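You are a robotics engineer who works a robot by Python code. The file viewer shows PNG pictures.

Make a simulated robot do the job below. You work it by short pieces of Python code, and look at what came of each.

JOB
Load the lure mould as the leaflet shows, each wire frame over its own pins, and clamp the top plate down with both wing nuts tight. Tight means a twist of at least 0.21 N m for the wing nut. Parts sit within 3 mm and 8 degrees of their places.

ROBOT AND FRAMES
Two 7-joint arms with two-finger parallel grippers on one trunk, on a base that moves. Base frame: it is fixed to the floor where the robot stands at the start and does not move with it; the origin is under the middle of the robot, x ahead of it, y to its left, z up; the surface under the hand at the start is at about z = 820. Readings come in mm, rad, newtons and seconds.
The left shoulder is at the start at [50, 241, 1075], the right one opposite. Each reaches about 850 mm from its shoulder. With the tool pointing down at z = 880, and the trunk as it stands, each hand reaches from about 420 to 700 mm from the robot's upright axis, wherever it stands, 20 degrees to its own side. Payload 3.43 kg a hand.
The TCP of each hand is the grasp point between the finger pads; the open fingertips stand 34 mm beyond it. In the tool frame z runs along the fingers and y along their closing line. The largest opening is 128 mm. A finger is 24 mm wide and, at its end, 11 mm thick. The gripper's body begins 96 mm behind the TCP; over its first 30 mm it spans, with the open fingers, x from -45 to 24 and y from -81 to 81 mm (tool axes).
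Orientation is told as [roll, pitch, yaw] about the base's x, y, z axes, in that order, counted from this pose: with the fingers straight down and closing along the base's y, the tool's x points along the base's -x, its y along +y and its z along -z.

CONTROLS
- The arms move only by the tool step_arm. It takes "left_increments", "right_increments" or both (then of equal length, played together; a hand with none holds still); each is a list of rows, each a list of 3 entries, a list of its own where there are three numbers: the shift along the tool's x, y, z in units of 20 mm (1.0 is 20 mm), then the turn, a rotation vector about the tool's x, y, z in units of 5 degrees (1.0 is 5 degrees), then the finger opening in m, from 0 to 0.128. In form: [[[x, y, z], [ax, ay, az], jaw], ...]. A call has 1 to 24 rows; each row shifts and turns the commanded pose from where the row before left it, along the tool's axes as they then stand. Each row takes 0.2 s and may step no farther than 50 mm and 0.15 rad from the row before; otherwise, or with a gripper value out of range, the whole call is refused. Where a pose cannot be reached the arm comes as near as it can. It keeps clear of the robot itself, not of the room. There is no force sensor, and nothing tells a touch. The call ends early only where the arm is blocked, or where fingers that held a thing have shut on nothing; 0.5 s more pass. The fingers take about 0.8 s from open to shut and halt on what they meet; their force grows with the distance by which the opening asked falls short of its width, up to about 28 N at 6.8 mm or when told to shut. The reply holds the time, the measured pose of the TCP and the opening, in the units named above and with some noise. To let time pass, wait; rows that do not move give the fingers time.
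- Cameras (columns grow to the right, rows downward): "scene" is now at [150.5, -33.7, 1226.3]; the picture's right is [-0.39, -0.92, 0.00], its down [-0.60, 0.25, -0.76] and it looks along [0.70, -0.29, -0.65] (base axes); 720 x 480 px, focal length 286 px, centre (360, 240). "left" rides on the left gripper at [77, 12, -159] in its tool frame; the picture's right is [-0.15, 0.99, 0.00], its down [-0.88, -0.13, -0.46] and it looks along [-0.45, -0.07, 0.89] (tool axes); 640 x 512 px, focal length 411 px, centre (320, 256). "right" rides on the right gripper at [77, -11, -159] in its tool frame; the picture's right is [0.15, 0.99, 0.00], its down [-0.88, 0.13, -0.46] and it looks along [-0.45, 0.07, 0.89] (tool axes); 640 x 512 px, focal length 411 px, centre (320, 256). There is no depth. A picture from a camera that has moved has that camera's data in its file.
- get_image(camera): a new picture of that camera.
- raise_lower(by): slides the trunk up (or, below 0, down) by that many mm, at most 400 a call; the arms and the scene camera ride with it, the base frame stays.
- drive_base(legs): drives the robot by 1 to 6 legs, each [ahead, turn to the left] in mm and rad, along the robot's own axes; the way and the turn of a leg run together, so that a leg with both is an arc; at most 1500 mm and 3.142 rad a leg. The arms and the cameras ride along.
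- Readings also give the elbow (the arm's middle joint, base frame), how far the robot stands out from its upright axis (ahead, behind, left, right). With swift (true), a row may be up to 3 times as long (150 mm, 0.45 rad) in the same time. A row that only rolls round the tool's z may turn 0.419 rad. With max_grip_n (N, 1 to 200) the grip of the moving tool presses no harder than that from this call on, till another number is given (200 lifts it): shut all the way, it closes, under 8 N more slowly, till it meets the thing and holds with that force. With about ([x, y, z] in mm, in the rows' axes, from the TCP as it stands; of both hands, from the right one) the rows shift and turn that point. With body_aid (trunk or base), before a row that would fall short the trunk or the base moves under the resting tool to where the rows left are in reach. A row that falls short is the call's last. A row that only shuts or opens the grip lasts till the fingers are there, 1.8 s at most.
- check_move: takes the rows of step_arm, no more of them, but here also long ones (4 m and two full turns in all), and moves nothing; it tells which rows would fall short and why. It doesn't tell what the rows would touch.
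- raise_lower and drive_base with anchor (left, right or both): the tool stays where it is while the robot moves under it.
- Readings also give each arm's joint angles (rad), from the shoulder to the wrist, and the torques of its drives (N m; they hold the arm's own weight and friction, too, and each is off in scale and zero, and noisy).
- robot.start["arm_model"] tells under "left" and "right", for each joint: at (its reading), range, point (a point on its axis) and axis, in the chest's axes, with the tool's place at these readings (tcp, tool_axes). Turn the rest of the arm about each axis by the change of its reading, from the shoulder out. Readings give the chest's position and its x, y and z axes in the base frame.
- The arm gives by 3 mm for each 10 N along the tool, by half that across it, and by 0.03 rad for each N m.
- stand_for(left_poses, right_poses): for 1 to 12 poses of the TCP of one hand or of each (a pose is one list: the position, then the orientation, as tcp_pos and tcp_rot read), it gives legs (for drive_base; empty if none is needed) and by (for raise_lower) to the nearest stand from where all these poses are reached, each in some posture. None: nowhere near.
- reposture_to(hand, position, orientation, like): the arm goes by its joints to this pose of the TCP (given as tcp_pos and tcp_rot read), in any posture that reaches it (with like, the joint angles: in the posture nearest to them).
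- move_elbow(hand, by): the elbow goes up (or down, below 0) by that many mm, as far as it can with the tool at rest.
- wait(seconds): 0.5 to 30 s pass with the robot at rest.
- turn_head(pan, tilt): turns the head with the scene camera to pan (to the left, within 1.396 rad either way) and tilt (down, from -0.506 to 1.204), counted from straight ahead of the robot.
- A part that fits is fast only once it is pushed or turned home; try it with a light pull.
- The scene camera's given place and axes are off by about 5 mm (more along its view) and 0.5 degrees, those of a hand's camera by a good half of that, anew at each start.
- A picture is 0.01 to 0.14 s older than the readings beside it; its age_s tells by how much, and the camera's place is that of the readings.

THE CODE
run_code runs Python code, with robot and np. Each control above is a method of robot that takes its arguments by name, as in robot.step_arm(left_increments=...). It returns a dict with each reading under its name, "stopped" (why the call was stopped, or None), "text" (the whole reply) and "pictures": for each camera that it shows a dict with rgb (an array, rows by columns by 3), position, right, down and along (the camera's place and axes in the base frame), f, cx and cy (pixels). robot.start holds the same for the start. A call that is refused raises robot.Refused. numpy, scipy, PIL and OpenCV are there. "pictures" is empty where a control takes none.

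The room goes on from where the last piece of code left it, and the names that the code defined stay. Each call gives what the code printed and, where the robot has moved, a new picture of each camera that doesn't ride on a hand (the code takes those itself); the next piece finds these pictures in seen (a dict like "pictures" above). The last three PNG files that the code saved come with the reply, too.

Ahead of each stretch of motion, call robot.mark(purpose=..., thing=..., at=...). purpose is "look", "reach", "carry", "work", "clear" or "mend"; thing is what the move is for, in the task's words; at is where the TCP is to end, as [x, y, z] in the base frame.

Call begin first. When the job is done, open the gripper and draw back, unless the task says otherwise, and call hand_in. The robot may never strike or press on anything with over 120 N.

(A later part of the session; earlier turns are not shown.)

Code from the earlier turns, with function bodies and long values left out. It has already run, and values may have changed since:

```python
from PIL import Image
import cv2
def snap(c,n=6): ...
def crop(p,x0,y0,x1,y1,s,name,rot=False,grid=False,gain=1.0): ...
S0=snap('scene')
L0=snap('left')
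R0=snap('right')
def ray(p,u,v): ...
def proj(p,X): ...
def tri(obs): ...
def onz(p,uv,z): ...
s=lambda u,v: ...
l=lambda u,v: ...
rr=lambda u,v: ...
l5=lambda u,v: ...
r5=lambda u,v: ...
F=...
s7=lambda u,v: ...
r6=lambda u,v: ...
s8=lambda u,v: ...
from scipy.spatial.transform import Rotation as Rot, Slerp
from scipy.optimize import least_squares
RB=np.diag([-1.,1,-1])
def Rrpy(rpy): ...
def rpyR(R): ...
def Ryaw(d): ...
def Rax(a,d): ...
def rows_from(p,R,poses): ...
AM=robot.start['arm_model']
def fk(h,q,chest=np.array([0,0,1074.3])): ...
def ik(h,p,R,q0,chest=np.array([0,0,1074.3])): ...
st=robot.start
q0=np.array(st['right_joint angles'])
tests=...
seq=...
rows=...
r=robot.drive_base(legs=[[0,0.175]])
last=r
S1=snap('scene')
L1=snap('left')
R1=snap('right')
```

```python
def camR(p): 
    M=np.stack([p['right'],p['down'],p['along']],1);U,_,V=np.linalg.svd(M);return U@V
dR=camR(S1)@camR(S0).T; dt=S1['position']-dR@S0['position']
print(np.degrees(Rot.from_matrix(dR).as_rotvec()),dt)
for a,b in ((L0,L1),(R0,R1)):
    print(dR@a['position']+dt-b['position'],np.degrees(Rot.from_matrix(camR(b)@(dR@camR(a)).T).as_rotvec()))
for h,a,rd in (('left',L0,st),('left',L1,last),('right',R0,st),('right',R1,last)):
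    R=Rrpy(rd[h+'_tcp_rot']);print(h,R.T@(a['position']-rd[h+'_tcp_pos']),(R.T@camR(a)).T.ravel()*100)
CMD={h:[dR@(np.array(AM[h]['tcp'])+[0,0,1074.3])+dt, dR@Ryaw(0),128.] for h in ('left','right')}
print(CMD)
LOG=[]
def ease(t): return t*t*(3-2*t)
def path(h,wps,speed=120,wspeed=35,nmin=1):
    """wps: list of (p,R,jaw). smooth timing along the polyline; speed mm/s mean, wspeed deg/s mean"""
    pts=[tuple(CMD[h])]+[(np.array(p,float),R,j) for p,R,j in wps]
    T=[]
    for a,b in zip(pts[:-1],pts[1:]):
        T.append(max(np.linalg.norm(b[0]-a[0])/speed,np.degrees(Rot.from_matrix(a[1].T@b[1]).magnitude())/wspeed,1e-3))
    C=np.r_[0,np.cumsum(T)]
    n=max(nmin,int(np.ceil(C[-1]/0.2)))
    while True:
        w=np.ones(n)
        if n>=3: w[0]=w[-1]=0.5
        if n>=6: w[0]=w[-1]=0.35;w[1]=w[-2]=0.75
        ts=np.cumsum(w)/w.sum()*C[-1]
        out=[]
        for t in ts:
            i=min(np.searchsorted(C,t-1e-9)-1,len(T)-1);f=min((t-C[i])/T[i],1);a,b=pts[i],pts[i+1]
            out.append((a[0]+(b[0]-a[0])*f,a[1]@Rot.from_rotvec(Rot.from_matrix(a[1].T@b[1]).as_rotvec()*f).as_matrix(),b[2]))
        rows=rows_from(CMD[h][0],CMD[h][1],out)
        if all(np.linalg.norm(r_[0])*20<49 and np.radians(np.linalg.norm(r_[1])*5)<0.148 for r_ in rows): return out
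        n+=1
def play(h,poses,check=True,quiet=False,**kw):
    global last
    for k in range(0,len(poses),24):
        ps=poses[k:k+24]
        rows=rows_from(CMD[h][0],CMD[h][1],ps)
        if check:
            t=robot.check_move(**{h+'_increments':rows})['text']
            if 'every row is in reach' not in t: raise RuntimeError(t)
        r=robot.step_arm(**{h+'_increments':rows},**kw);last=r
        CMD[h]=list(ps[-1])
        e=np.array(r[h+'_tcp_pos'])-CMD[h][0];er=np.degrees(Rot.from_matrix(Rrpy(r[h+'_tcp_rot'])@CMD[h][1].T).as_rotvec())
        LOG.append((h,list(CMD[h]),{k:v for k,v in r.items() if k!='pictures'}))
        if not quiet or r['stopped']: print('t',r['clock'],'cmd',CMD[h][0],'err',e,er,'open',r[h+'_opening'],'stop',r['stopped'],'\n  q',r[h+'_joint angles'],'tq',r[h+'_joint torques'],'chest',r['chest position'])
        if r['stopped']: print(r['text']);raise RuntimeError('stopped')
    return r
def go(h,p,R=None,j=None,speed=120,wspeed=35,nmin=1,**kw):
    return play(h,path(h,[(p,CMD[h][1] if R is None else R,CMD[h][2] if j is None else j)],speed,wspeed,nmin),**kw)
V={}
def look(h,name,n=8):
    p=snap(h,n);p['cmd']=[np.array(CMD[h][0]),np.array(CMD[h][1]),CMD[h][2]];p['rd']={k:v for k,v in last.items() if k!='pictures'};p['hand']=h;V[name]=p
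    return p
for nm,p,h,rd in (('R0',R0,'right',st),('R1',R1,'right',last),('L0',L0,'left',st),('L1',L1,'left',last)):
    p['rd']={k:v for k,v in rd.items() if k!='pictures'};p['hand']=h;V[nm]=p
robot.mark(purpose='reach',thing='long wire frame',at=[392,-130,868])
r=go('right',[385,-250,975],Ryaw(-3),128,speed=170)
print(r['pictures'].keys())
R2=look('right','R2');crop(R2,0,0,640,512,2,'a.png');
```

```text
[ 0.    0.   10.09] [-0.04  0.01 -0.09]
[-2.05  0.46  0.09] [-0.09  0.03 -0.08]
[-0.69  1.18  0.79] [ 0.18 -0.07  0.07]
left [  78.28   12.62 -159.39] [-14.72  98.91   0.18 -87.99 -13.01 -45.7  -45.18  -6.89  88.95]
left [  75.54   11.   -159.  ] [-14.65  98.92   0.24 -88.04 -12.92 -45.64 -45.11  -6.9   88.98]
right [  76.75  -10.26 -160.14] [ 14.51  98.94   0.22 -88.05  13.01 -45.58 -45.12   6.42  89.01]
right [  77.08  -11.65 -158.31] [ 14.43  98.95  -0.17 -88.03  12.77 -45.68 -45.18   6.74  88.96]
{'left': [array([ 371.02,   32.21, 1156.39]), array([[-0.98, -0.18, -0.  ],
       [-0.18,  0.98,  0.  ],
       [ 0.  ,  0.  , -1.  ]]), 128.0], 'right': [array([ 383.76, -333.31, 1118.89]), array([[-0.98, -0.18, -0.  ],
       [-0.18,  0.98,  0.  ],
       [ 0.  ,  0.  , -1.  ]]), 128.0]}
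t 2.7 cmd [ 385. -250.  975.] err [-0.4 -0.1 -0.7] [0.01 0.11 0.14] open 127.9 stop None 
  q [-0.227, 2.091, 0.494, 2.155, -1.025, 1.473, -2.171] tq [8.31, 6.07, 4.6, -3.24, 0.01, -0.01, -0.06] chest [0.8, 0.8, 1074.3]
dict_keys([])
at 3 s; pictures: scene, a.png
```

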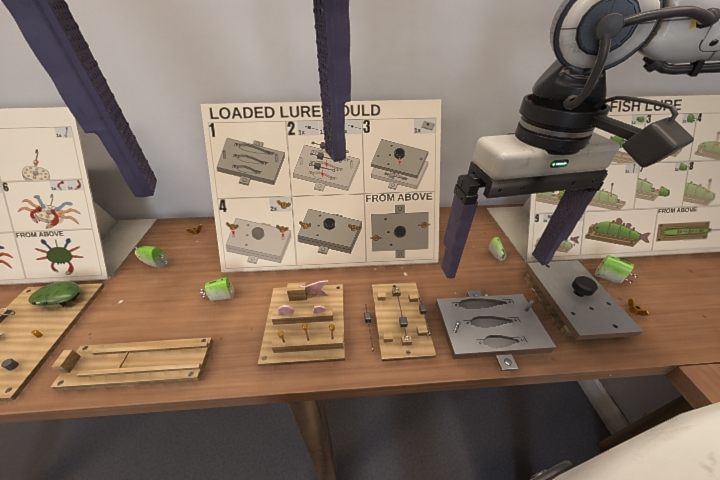

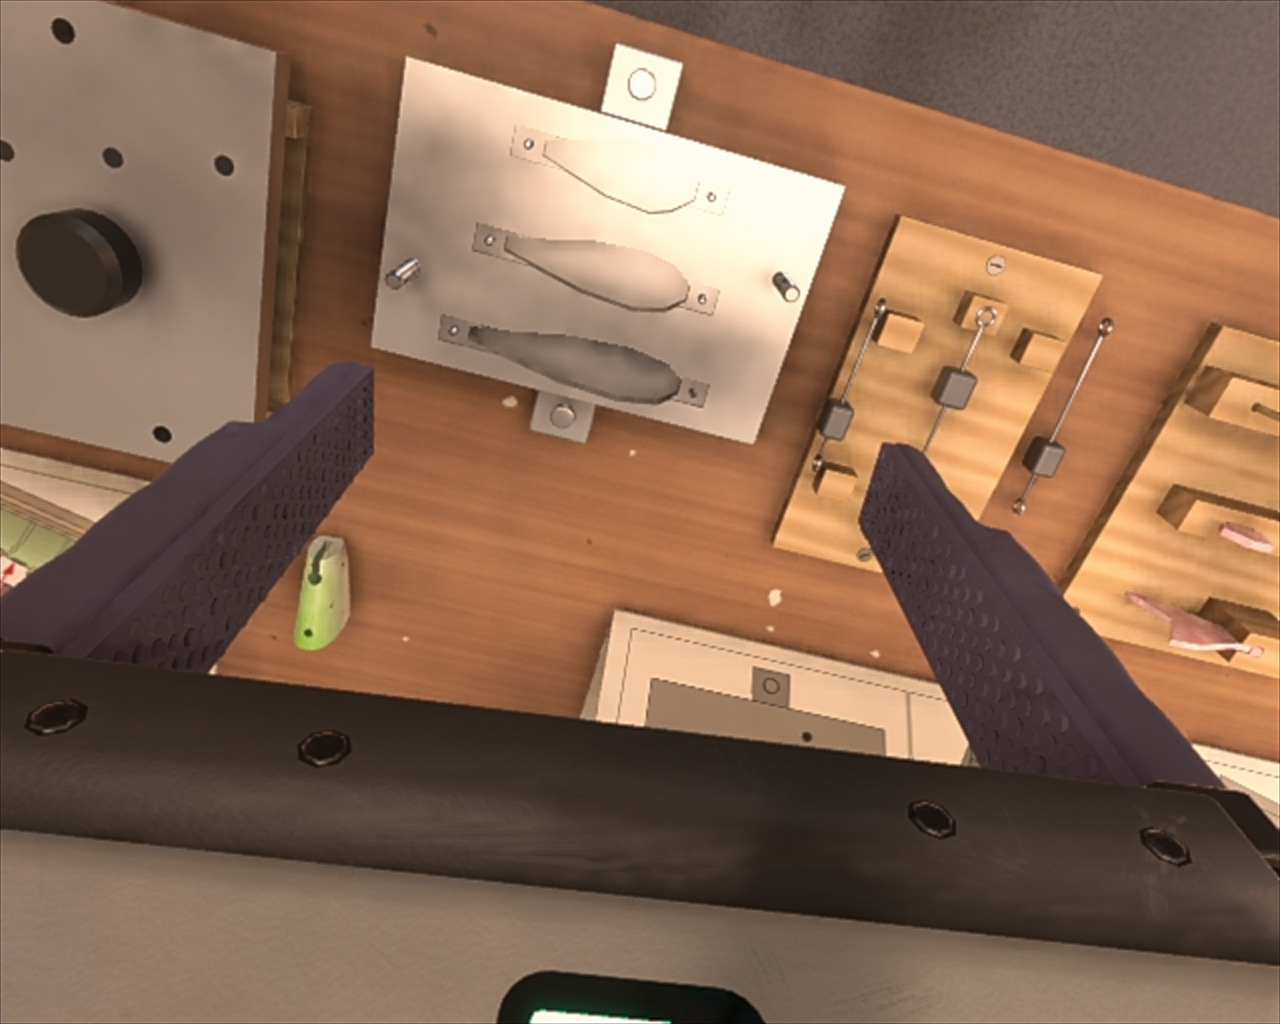

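```python
r=go('right',[392,-130,895],Ryaw(-9),30,speed=120)
R3=look('right','R3');crop(R3,0,0,640,512,2,'a.png');
crop(R3,200,110,450,330,6,'b.png');
crop(R2,180,15,430,235,6,'c.png');
```

```text
t 4.5 cmd [ 392. -130.  895.] err [-0.2  0.2 -0.8] [ 0.03 -0.18  0.12] open 30.0 stop None 
  q [-0.717, 2.423, 0.782, 2.171, -1.117, 1.138, -1.709] tq [11.23, 1.72, 4.11, -2.1, 0.06, -0.15, -0.02] chest [0.8, 0.8, 1074.4]
at 4 s; pictures: scene, a.png, b.png, c.png
```

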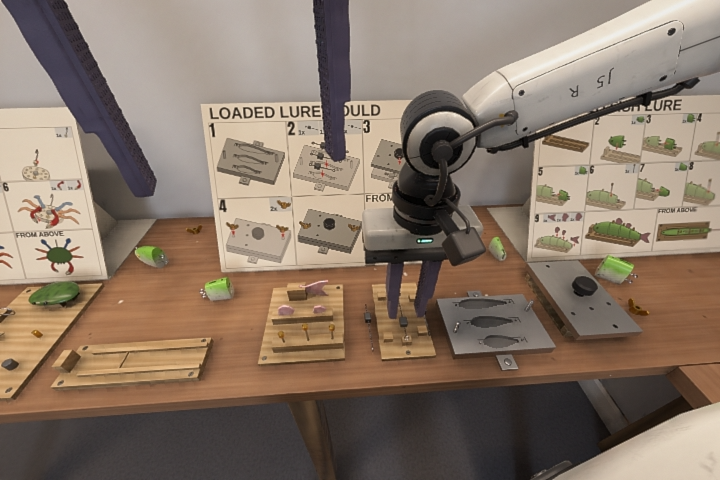

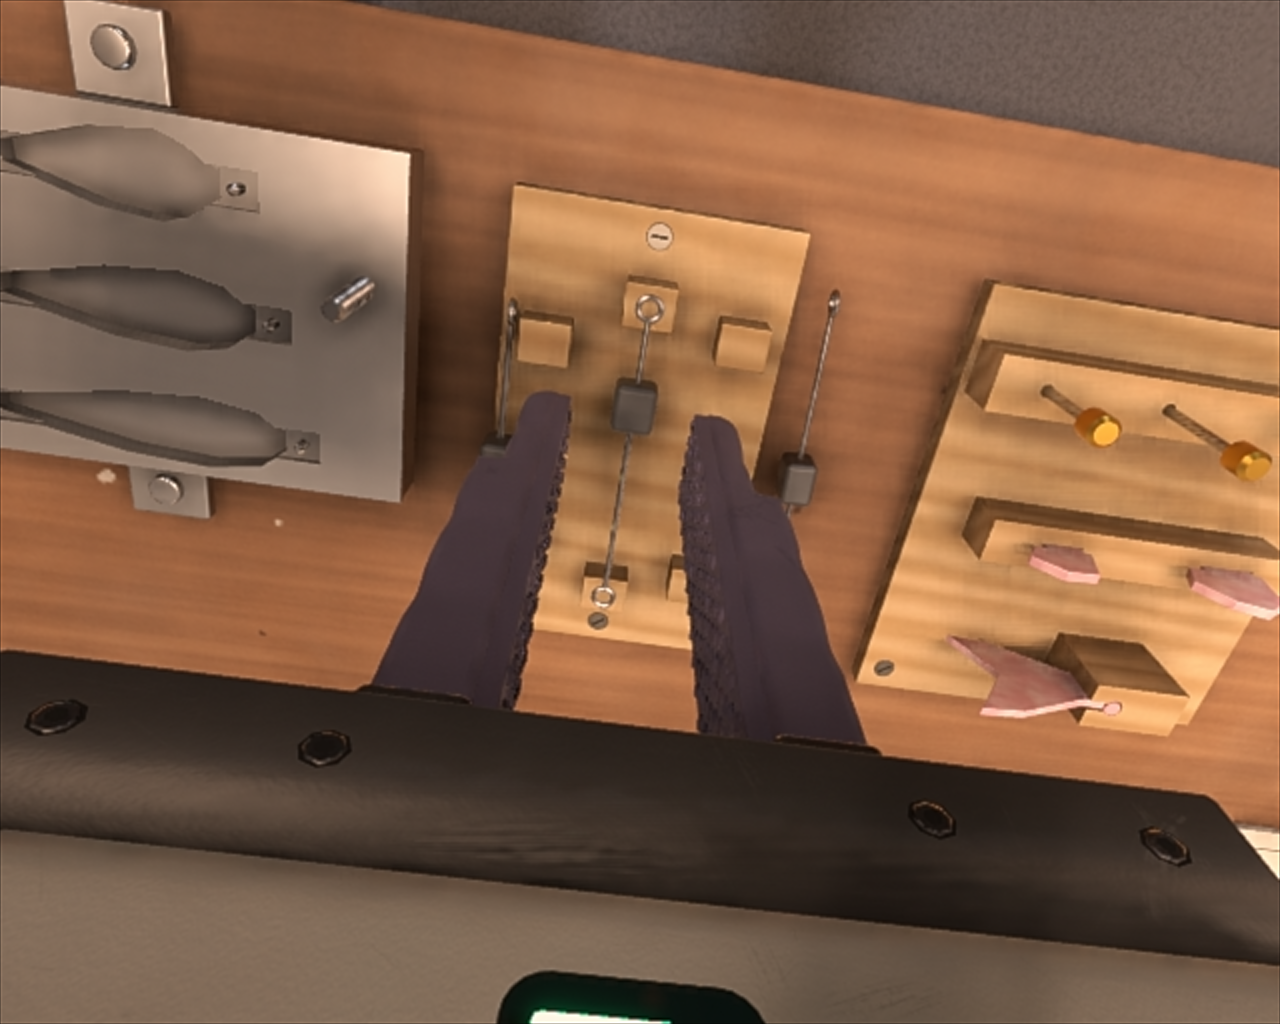

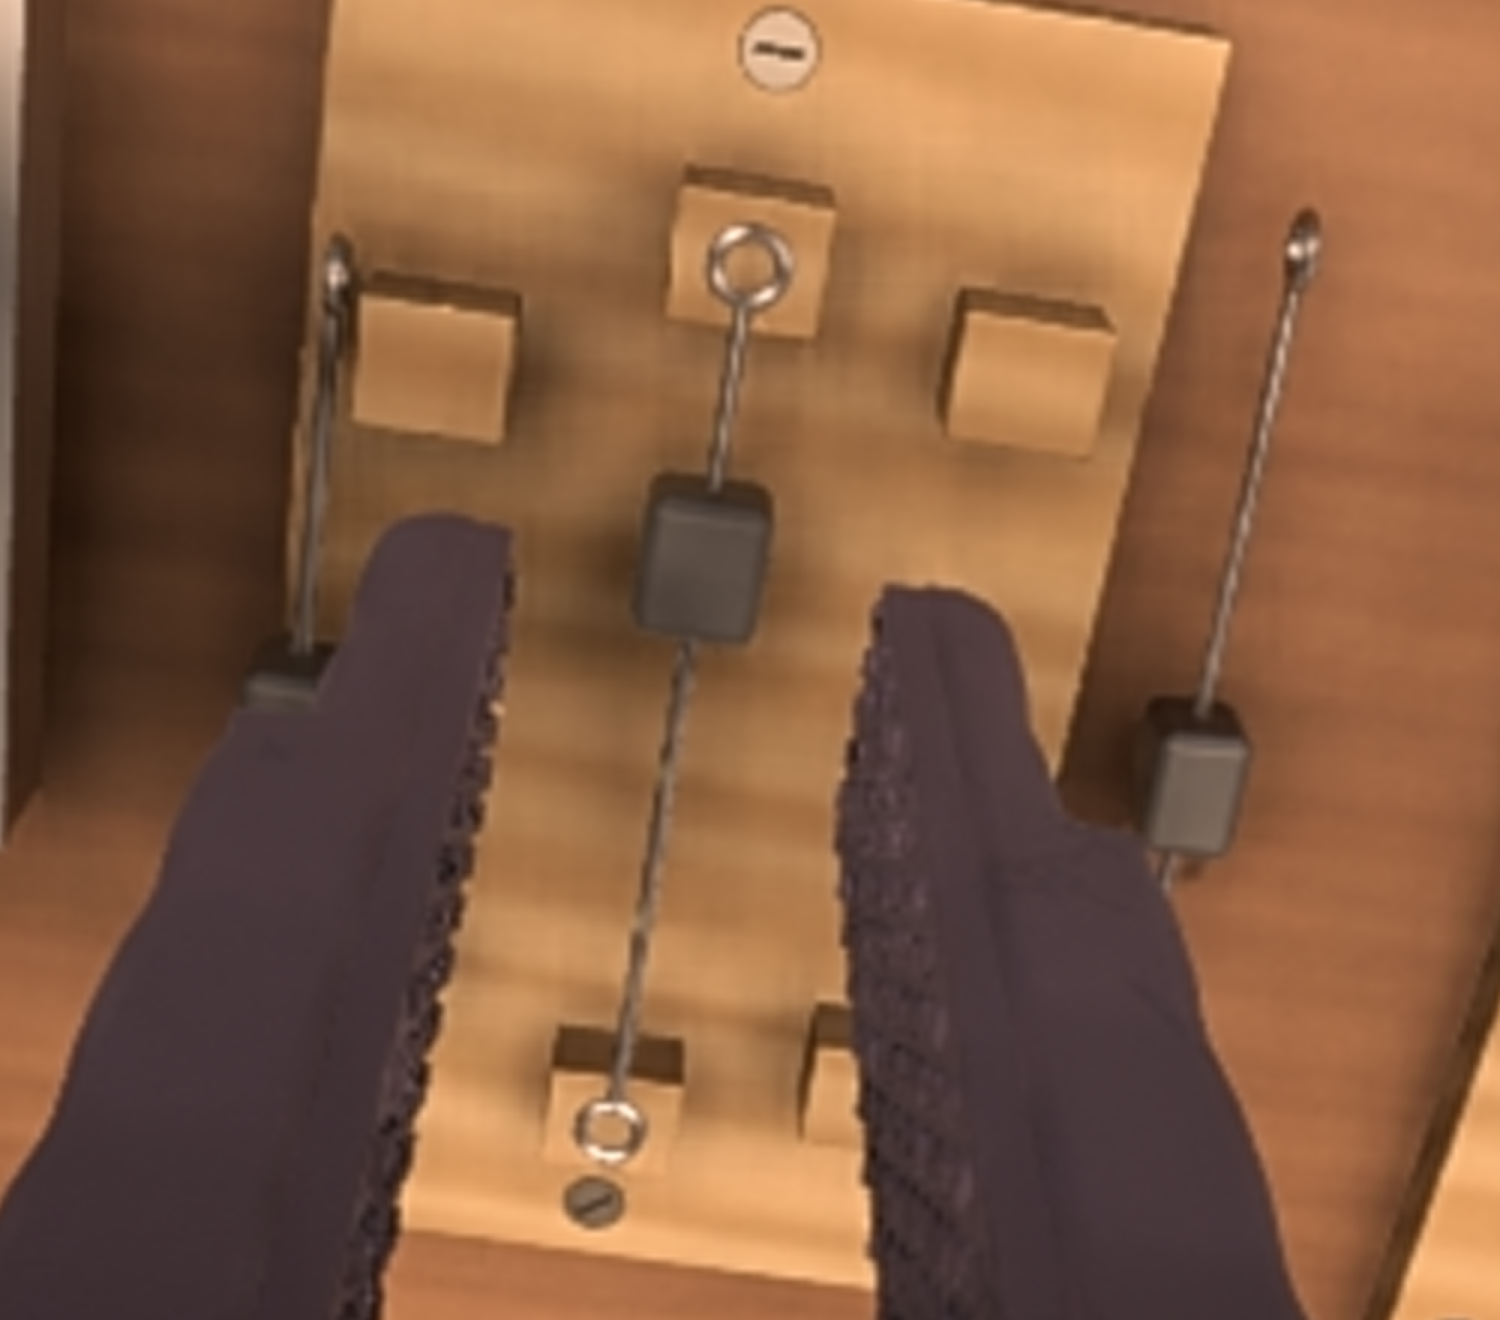

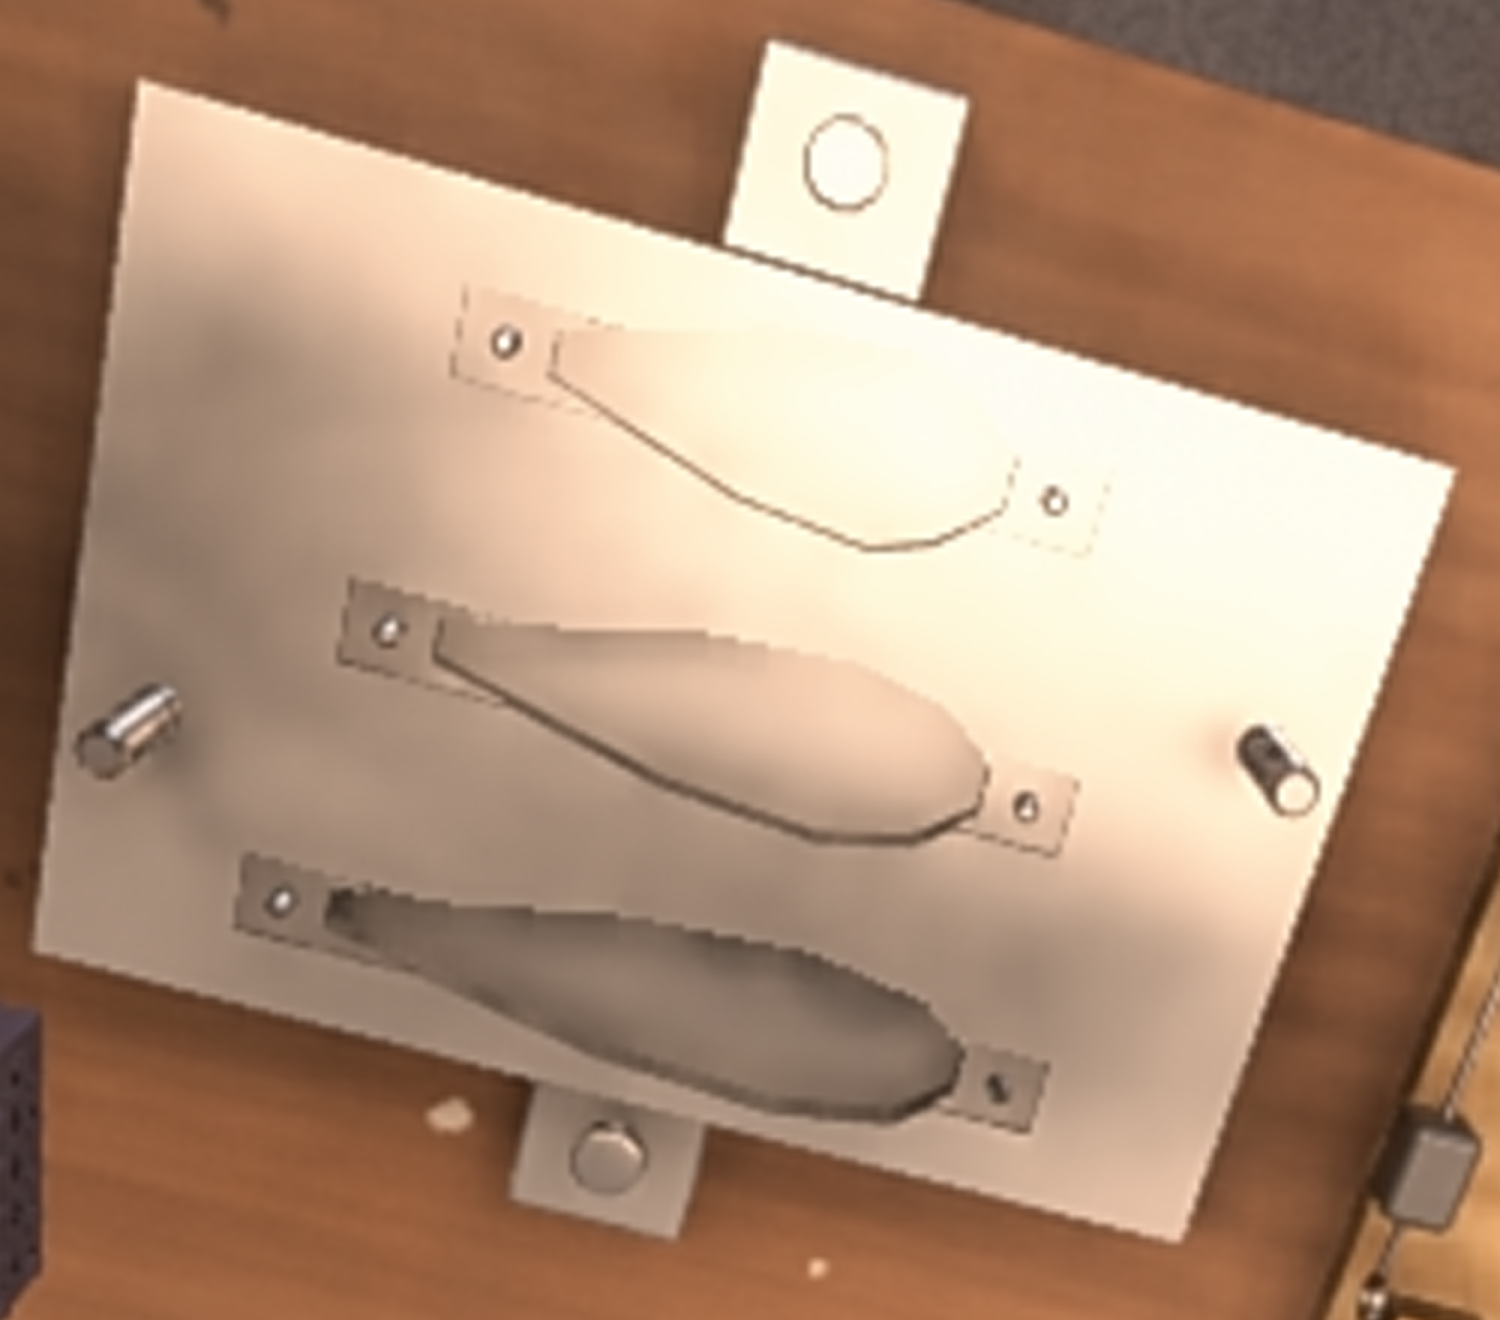

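```python
crop(R3,0,0,230,280,5,'a.png');
crop(R2,370,90,590,340,6,'b.png');
crop(R1,290,40,560,280,6,'c.png');
```

```text
at 4 s; pictures: a.png, b.png, c.png
```

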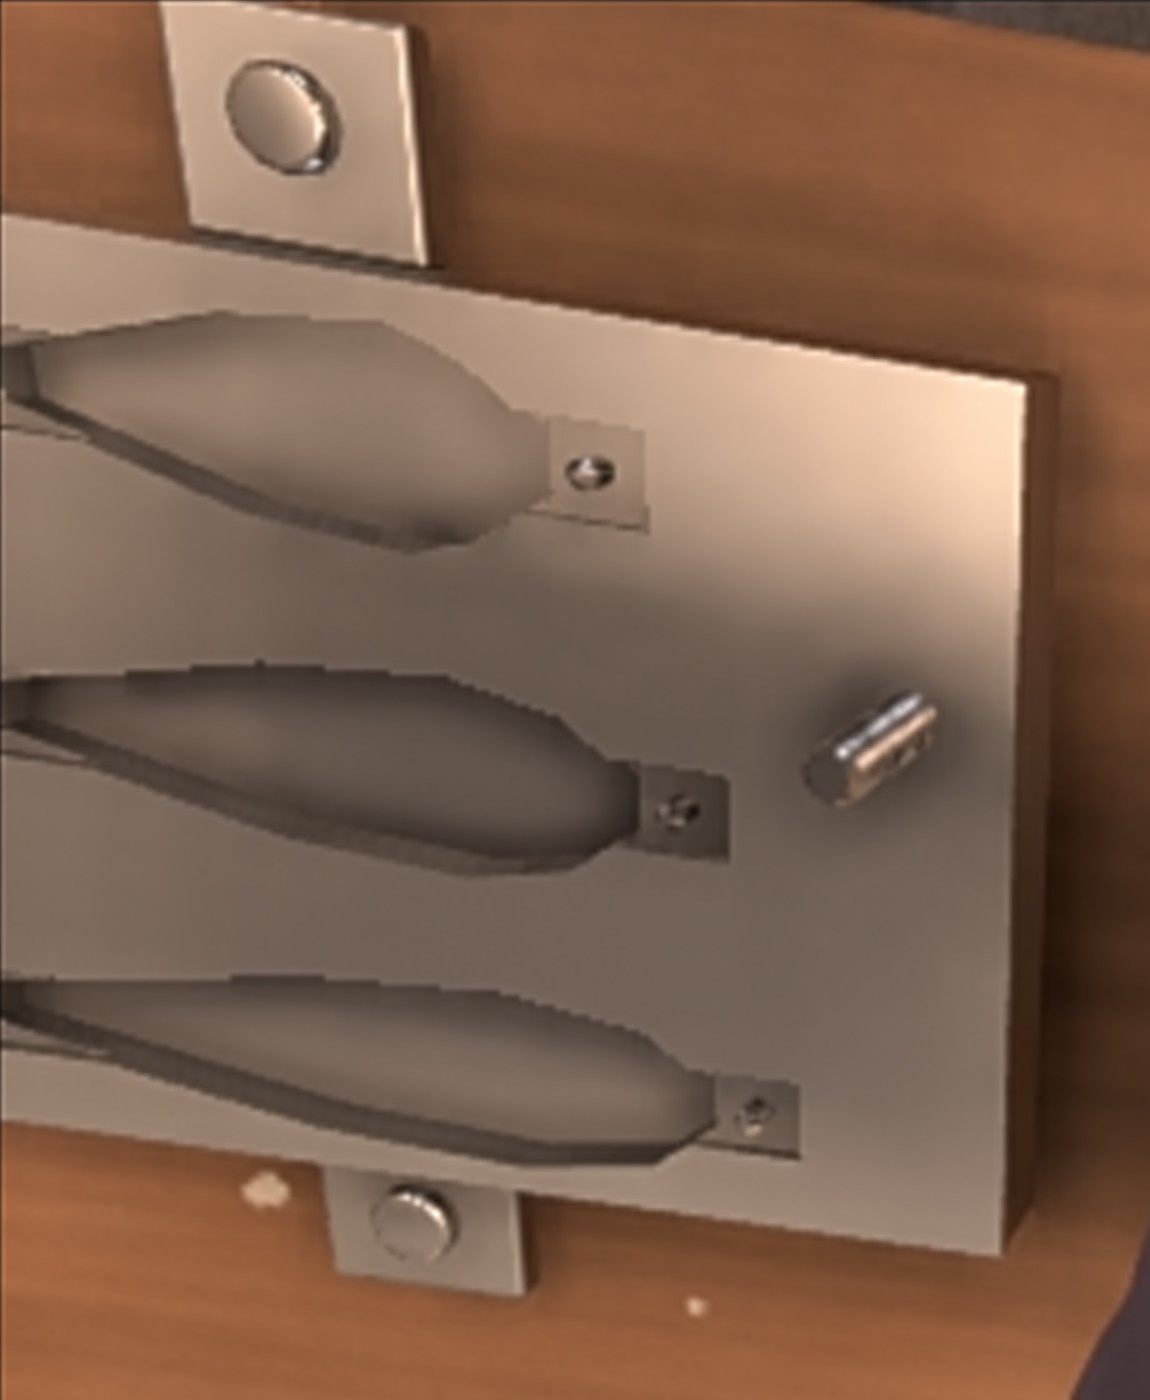

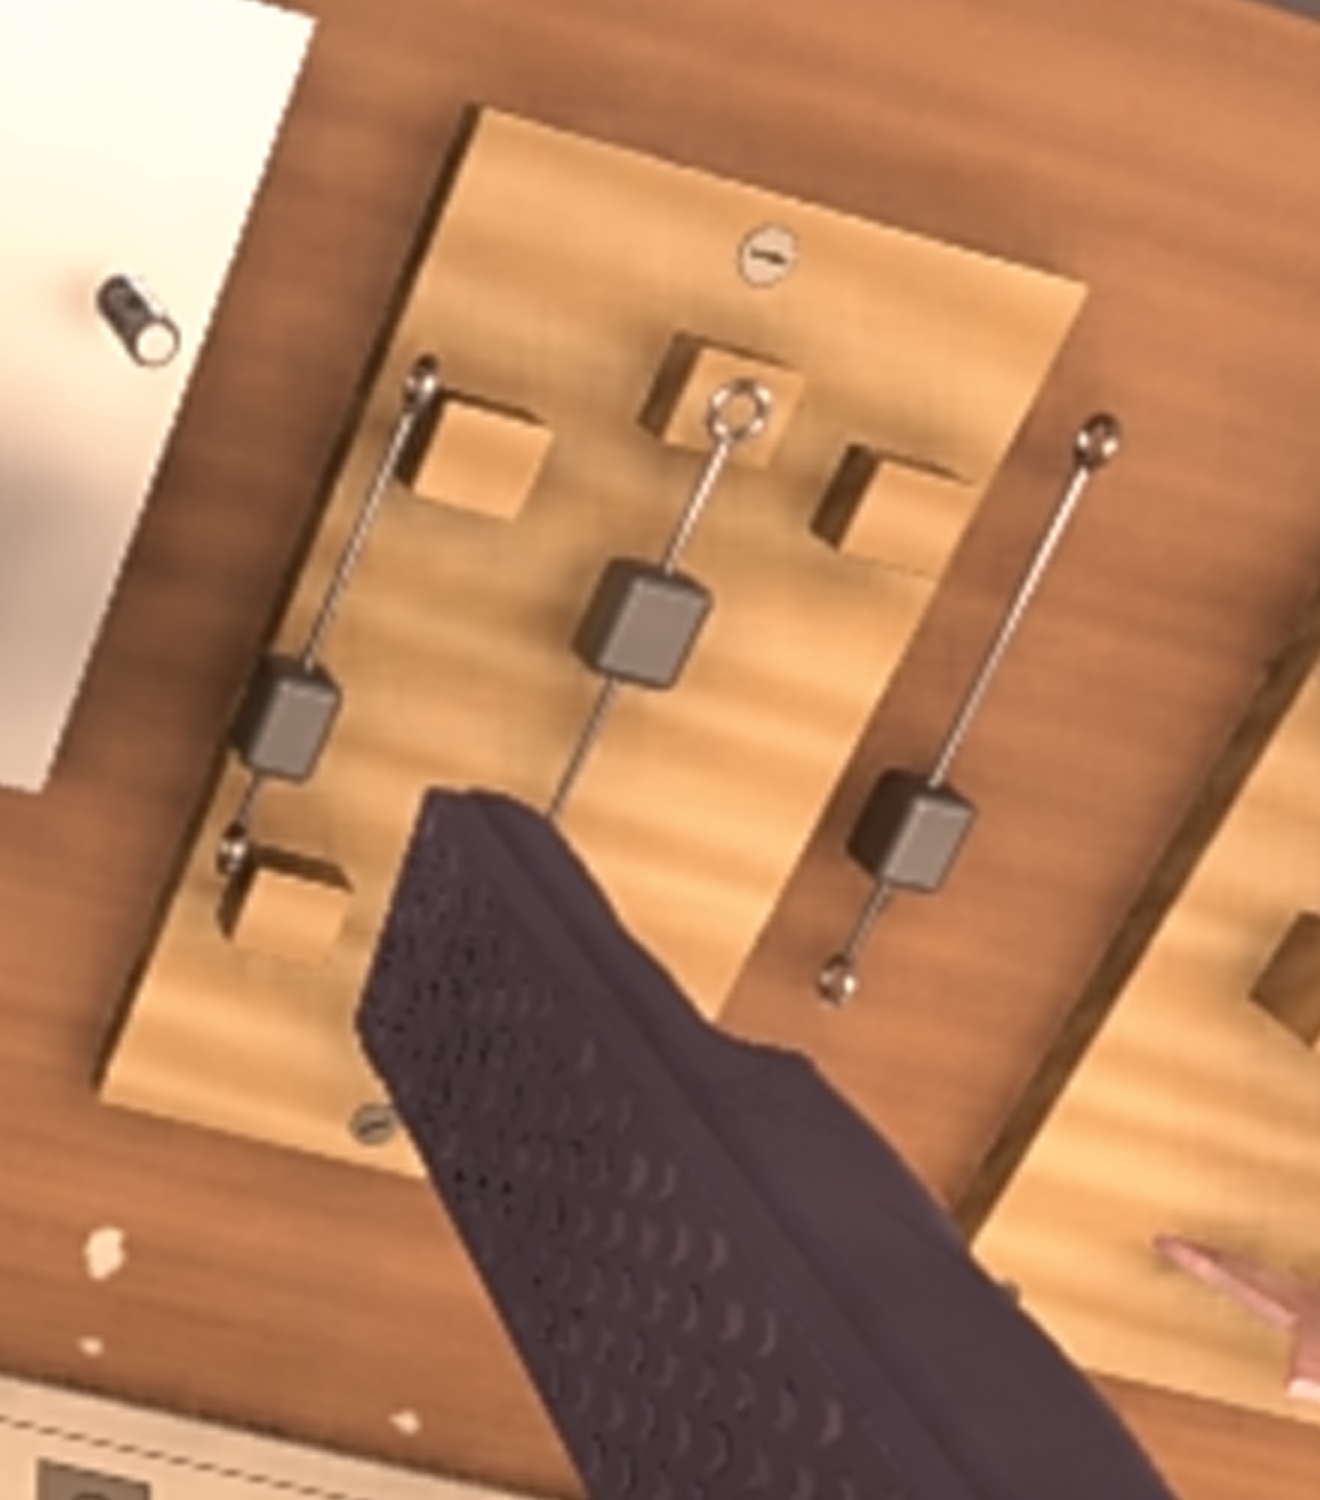

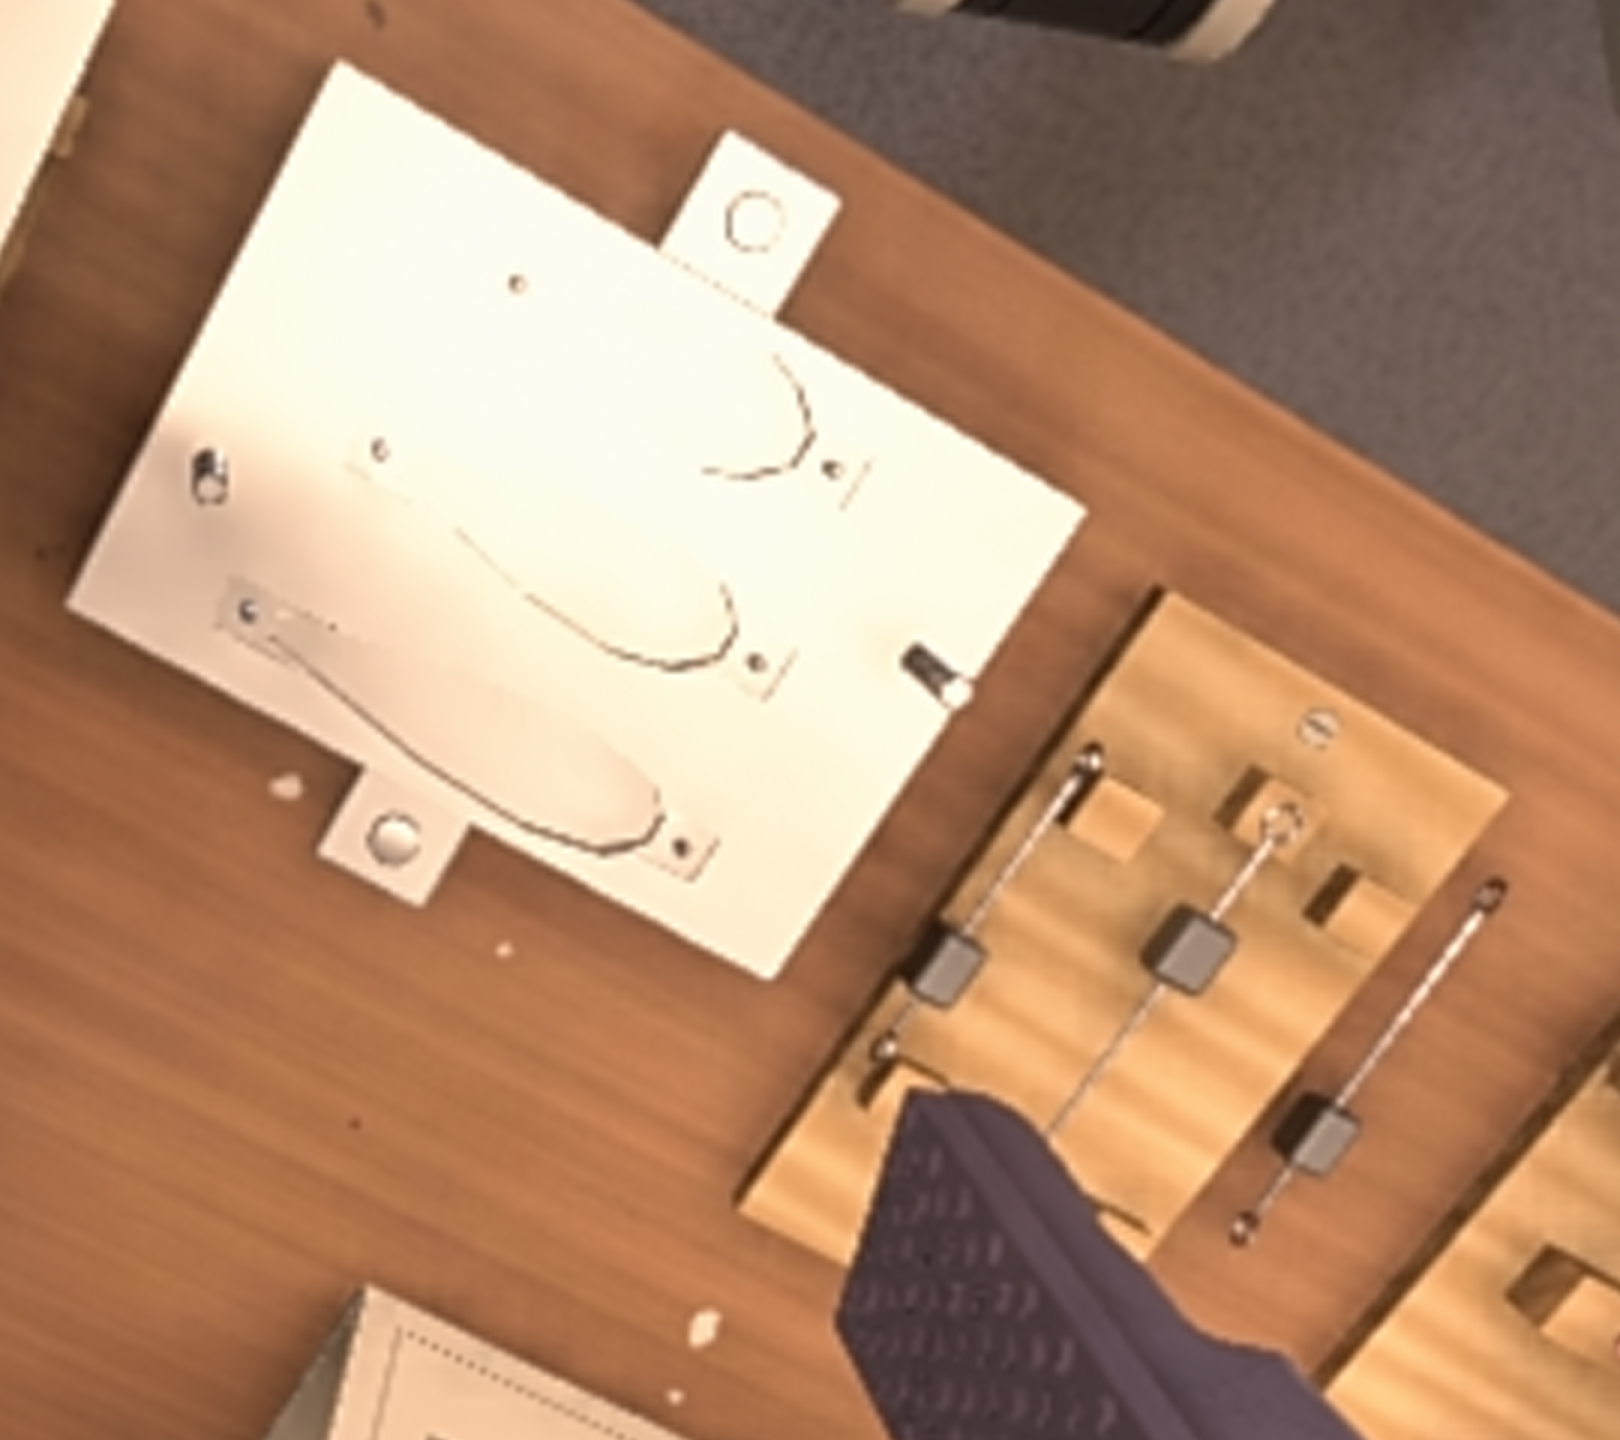

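```python
V['S0']=S0;S0['hand']=None
OB={}
def add(view,x0,y0,s_,**pts):
    for k,(u,v) in pts.items(): OB[(view,k)]=np.array([x0+(u+.5)/s_,y0+(v+.5)/s_])
nameof={id(S0):'S0',id(L0):'L0',id(R0):'R0'}
for k,o in F.items():
    for p,uv in o: OB[(nameof[id(p)],k)]=uv+0.07
add('R0',340,110,5,sp1=(226,581),sp2=(413,673),sp3=(219,19),sp4=(313,818),rack_nr=(914,326))
add('L0',30,60,5,sp1=(432,665),sp2=(651,699),sp3=(90,147),sp5=(989,887),pinL_l=(663,577),rack_nr=(859,220),rack_fr=(925,799))
add('S0',380,230,7,sp2=(181,388),sp3=(824,737))
add('S0',305,270,12,sp5=(620,41),rack_nr=(1036,953),rack_fr=(741,127))
add('R1',290,40,6,mould_nr=(338,59),mould_nl=(1088,511),mould_fl=(771,982),mould_fr=(66,604),tab_near=(755,222),tab_far=(393,839),
    pinS_r=(518,284),pinS_l=(833,468),pinM_r=(380,450),pinM_l=(756,662),pinL_r=(248,610),pinL_l=(681,847),stud_l_top=(957,692),stud_r_top=(210,489),
    sp1=(287,786),sp2=(504,949),sp3=(375,14),sp4=(354,1123),sp5=(704,1328),screw_near=(1318,728),rack_nl=(1510,795),rack_nr=(1168,589),rack_fr=(738,1211),
    L_eye_near=(1281,823),L_wt_top=(1196,955),M_eye_near=(1491,894),M_eye_far=(1243,1228),M_wt_top=(1327,1141),S_eye_near=(1089,763),S_eye_far=(885,1048),S_wt_top=(949,970))
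add('R2',180,15,6,mould_nr=(139,79),mould_nl=(1458,469),mould_fl=(1181,1243),mould_fr=(33,950),tab_near=(846,163),tab_far=(608,1158),
    pinS_r=(506,342),pinS_l=(1054,500),pinM_r=(389,629),pinM_l=(1026,807),pinL_r=(282,900),pinL_l=(997,1087),stud_l_top=(1296,794),stud_r_top=(100,754),
    sp1=(449,1115),sp2=(817,1267),sp3=(214,2))
add('R2',370,90,6,sp5=(104,1252),screw_near=(768,256),screw_far=(374,1124),rack_nl=(1089,288),rack_nr=(485,107),rack_fr=(100,1100),
    L_eye_near=(738,411),L_wt_top=(655,629),M_eye_near=(1097,440),M_eye_far=(837,981),M_wt_top=(930,840),S_eye_near=(422,382),S_eye_far=(233,851),S_wt_top=(293,727))
add('R3',0,0,5,mould_nl=(1026,383),mould_fl=(1002,1255),tab_near=(279,118),tab_far=(412,1224),pinS_l=(589,472),pinM_l=(677,812),pinL_l=(754,1114),stud_l_top=(829,780),sp1=(265,1190),sp2=(695,1306))
add('R3',200,110,6,screw_near=(779,50),screw_far=(594,1202),rack_nl=(1231,42),L_eye_near=(749,266),L_eye_far=(610,1130),L_wt_top=(704,571),M_eye_near=(1302,249),M_wt_top=(1196,793),S_eye_near=(338,276))
def sheet(items,name,half=12,s_=10,cols=6,gain=1.0):
    tiles=[]
    for lab,p,uv,*ex in items:
        x0,y0=uv[0]-half,uv[1]-half
        M=np.array([[s_,0,-(x0-0.5)*s_-0.5],[0,s_,-(y0-0.5)*s_-0.5]],float)
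        b=np.clip(cv2.warpAffine(p['rgb'].astype(np.float32),M,(2*half*s_,2*half*s_),flags=cv2.INTER_CUBIC)*gain,0,255).astype(np.uint8).copy()
        c=half*s_;cv2.drawMarker(b,(c,c),(0,255,0),cv2.MARKER_CROSS,12,1)
        cv2.putText(b,lab,(2,14),0,0.5,(0,255,255),1);cv2.rectangle(b,(0,0),(2*c-1,2*c-1),(0,0,0),1);tiles.append(b)
    while len(tiles)%cols: tiles.append(np.zeros_like(tiles[0]))
    Image.fromarray(np.vstack([np.hstack(tiles[i:i+cols]) for i in range(0,len(tiles),cols)])).save(name)
TIP=[('R2',(186.5,184)),('R2',(187,226.5)),('R2',(441.3,221.7)),('R2',(429.3,260.8)),('R3',(285.3,198)),('R3',(347.3,207.5)),('L0',(186,218)),('L0',(198.5,257)),('L0',(445.5,179.5)),('L0',(445.5,222))]
sheet([(n,V[n],uv) for n,uv in TIP],'a.png',half=12,s_=12,cols=5,gain=1.5)
MT0={'right':(np.array([77,-11.2,-159.2]),None),'left':(np.array([77,11.7,-159.2]),None)}
for h in MT0:
    Rs=[Rrpy(p['rd'][h+'_tcp_rot']).T@camR(p) for p in V.values() if p['hand']==h]
    MT0[h]=(MT0[h][0],Rot.from_matrix(Rs).mean().as_matrix())
def mkcam(pos,Rm,f=411.,cx=320.,cy=256.,rgb=None): return dict(position=pos,right=Rm[:,0],down=Rm[:,1],along=Rm[:,2],f=f,cx=cx,cy=cy,rgb=rgb)
for n,uv in TIP:
    c=mkcam(*MT0[V[n]['hand']]);print(n,onz(c,uv,34))
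```

```text
R2 [  8.29 -66.58  34.  ]
R2 [-14.26 -66.35  34.  ]
R2 [ 7.21 61.11 34.  ]
R2 [-15.44  61.06  34.  ]
R3 [  8.2  -18.42  34.  ]
R3 [ 7.77 12.67 34.  ]
L0 [ 10.15 -67.02  34.  ]
L0 [-12.25 -66.99  34.  ]
L0 [11.14 62.66 34.  ]
L0 [-11.16  62.46  34.  ]
at 4 s; pictures: a.png
```

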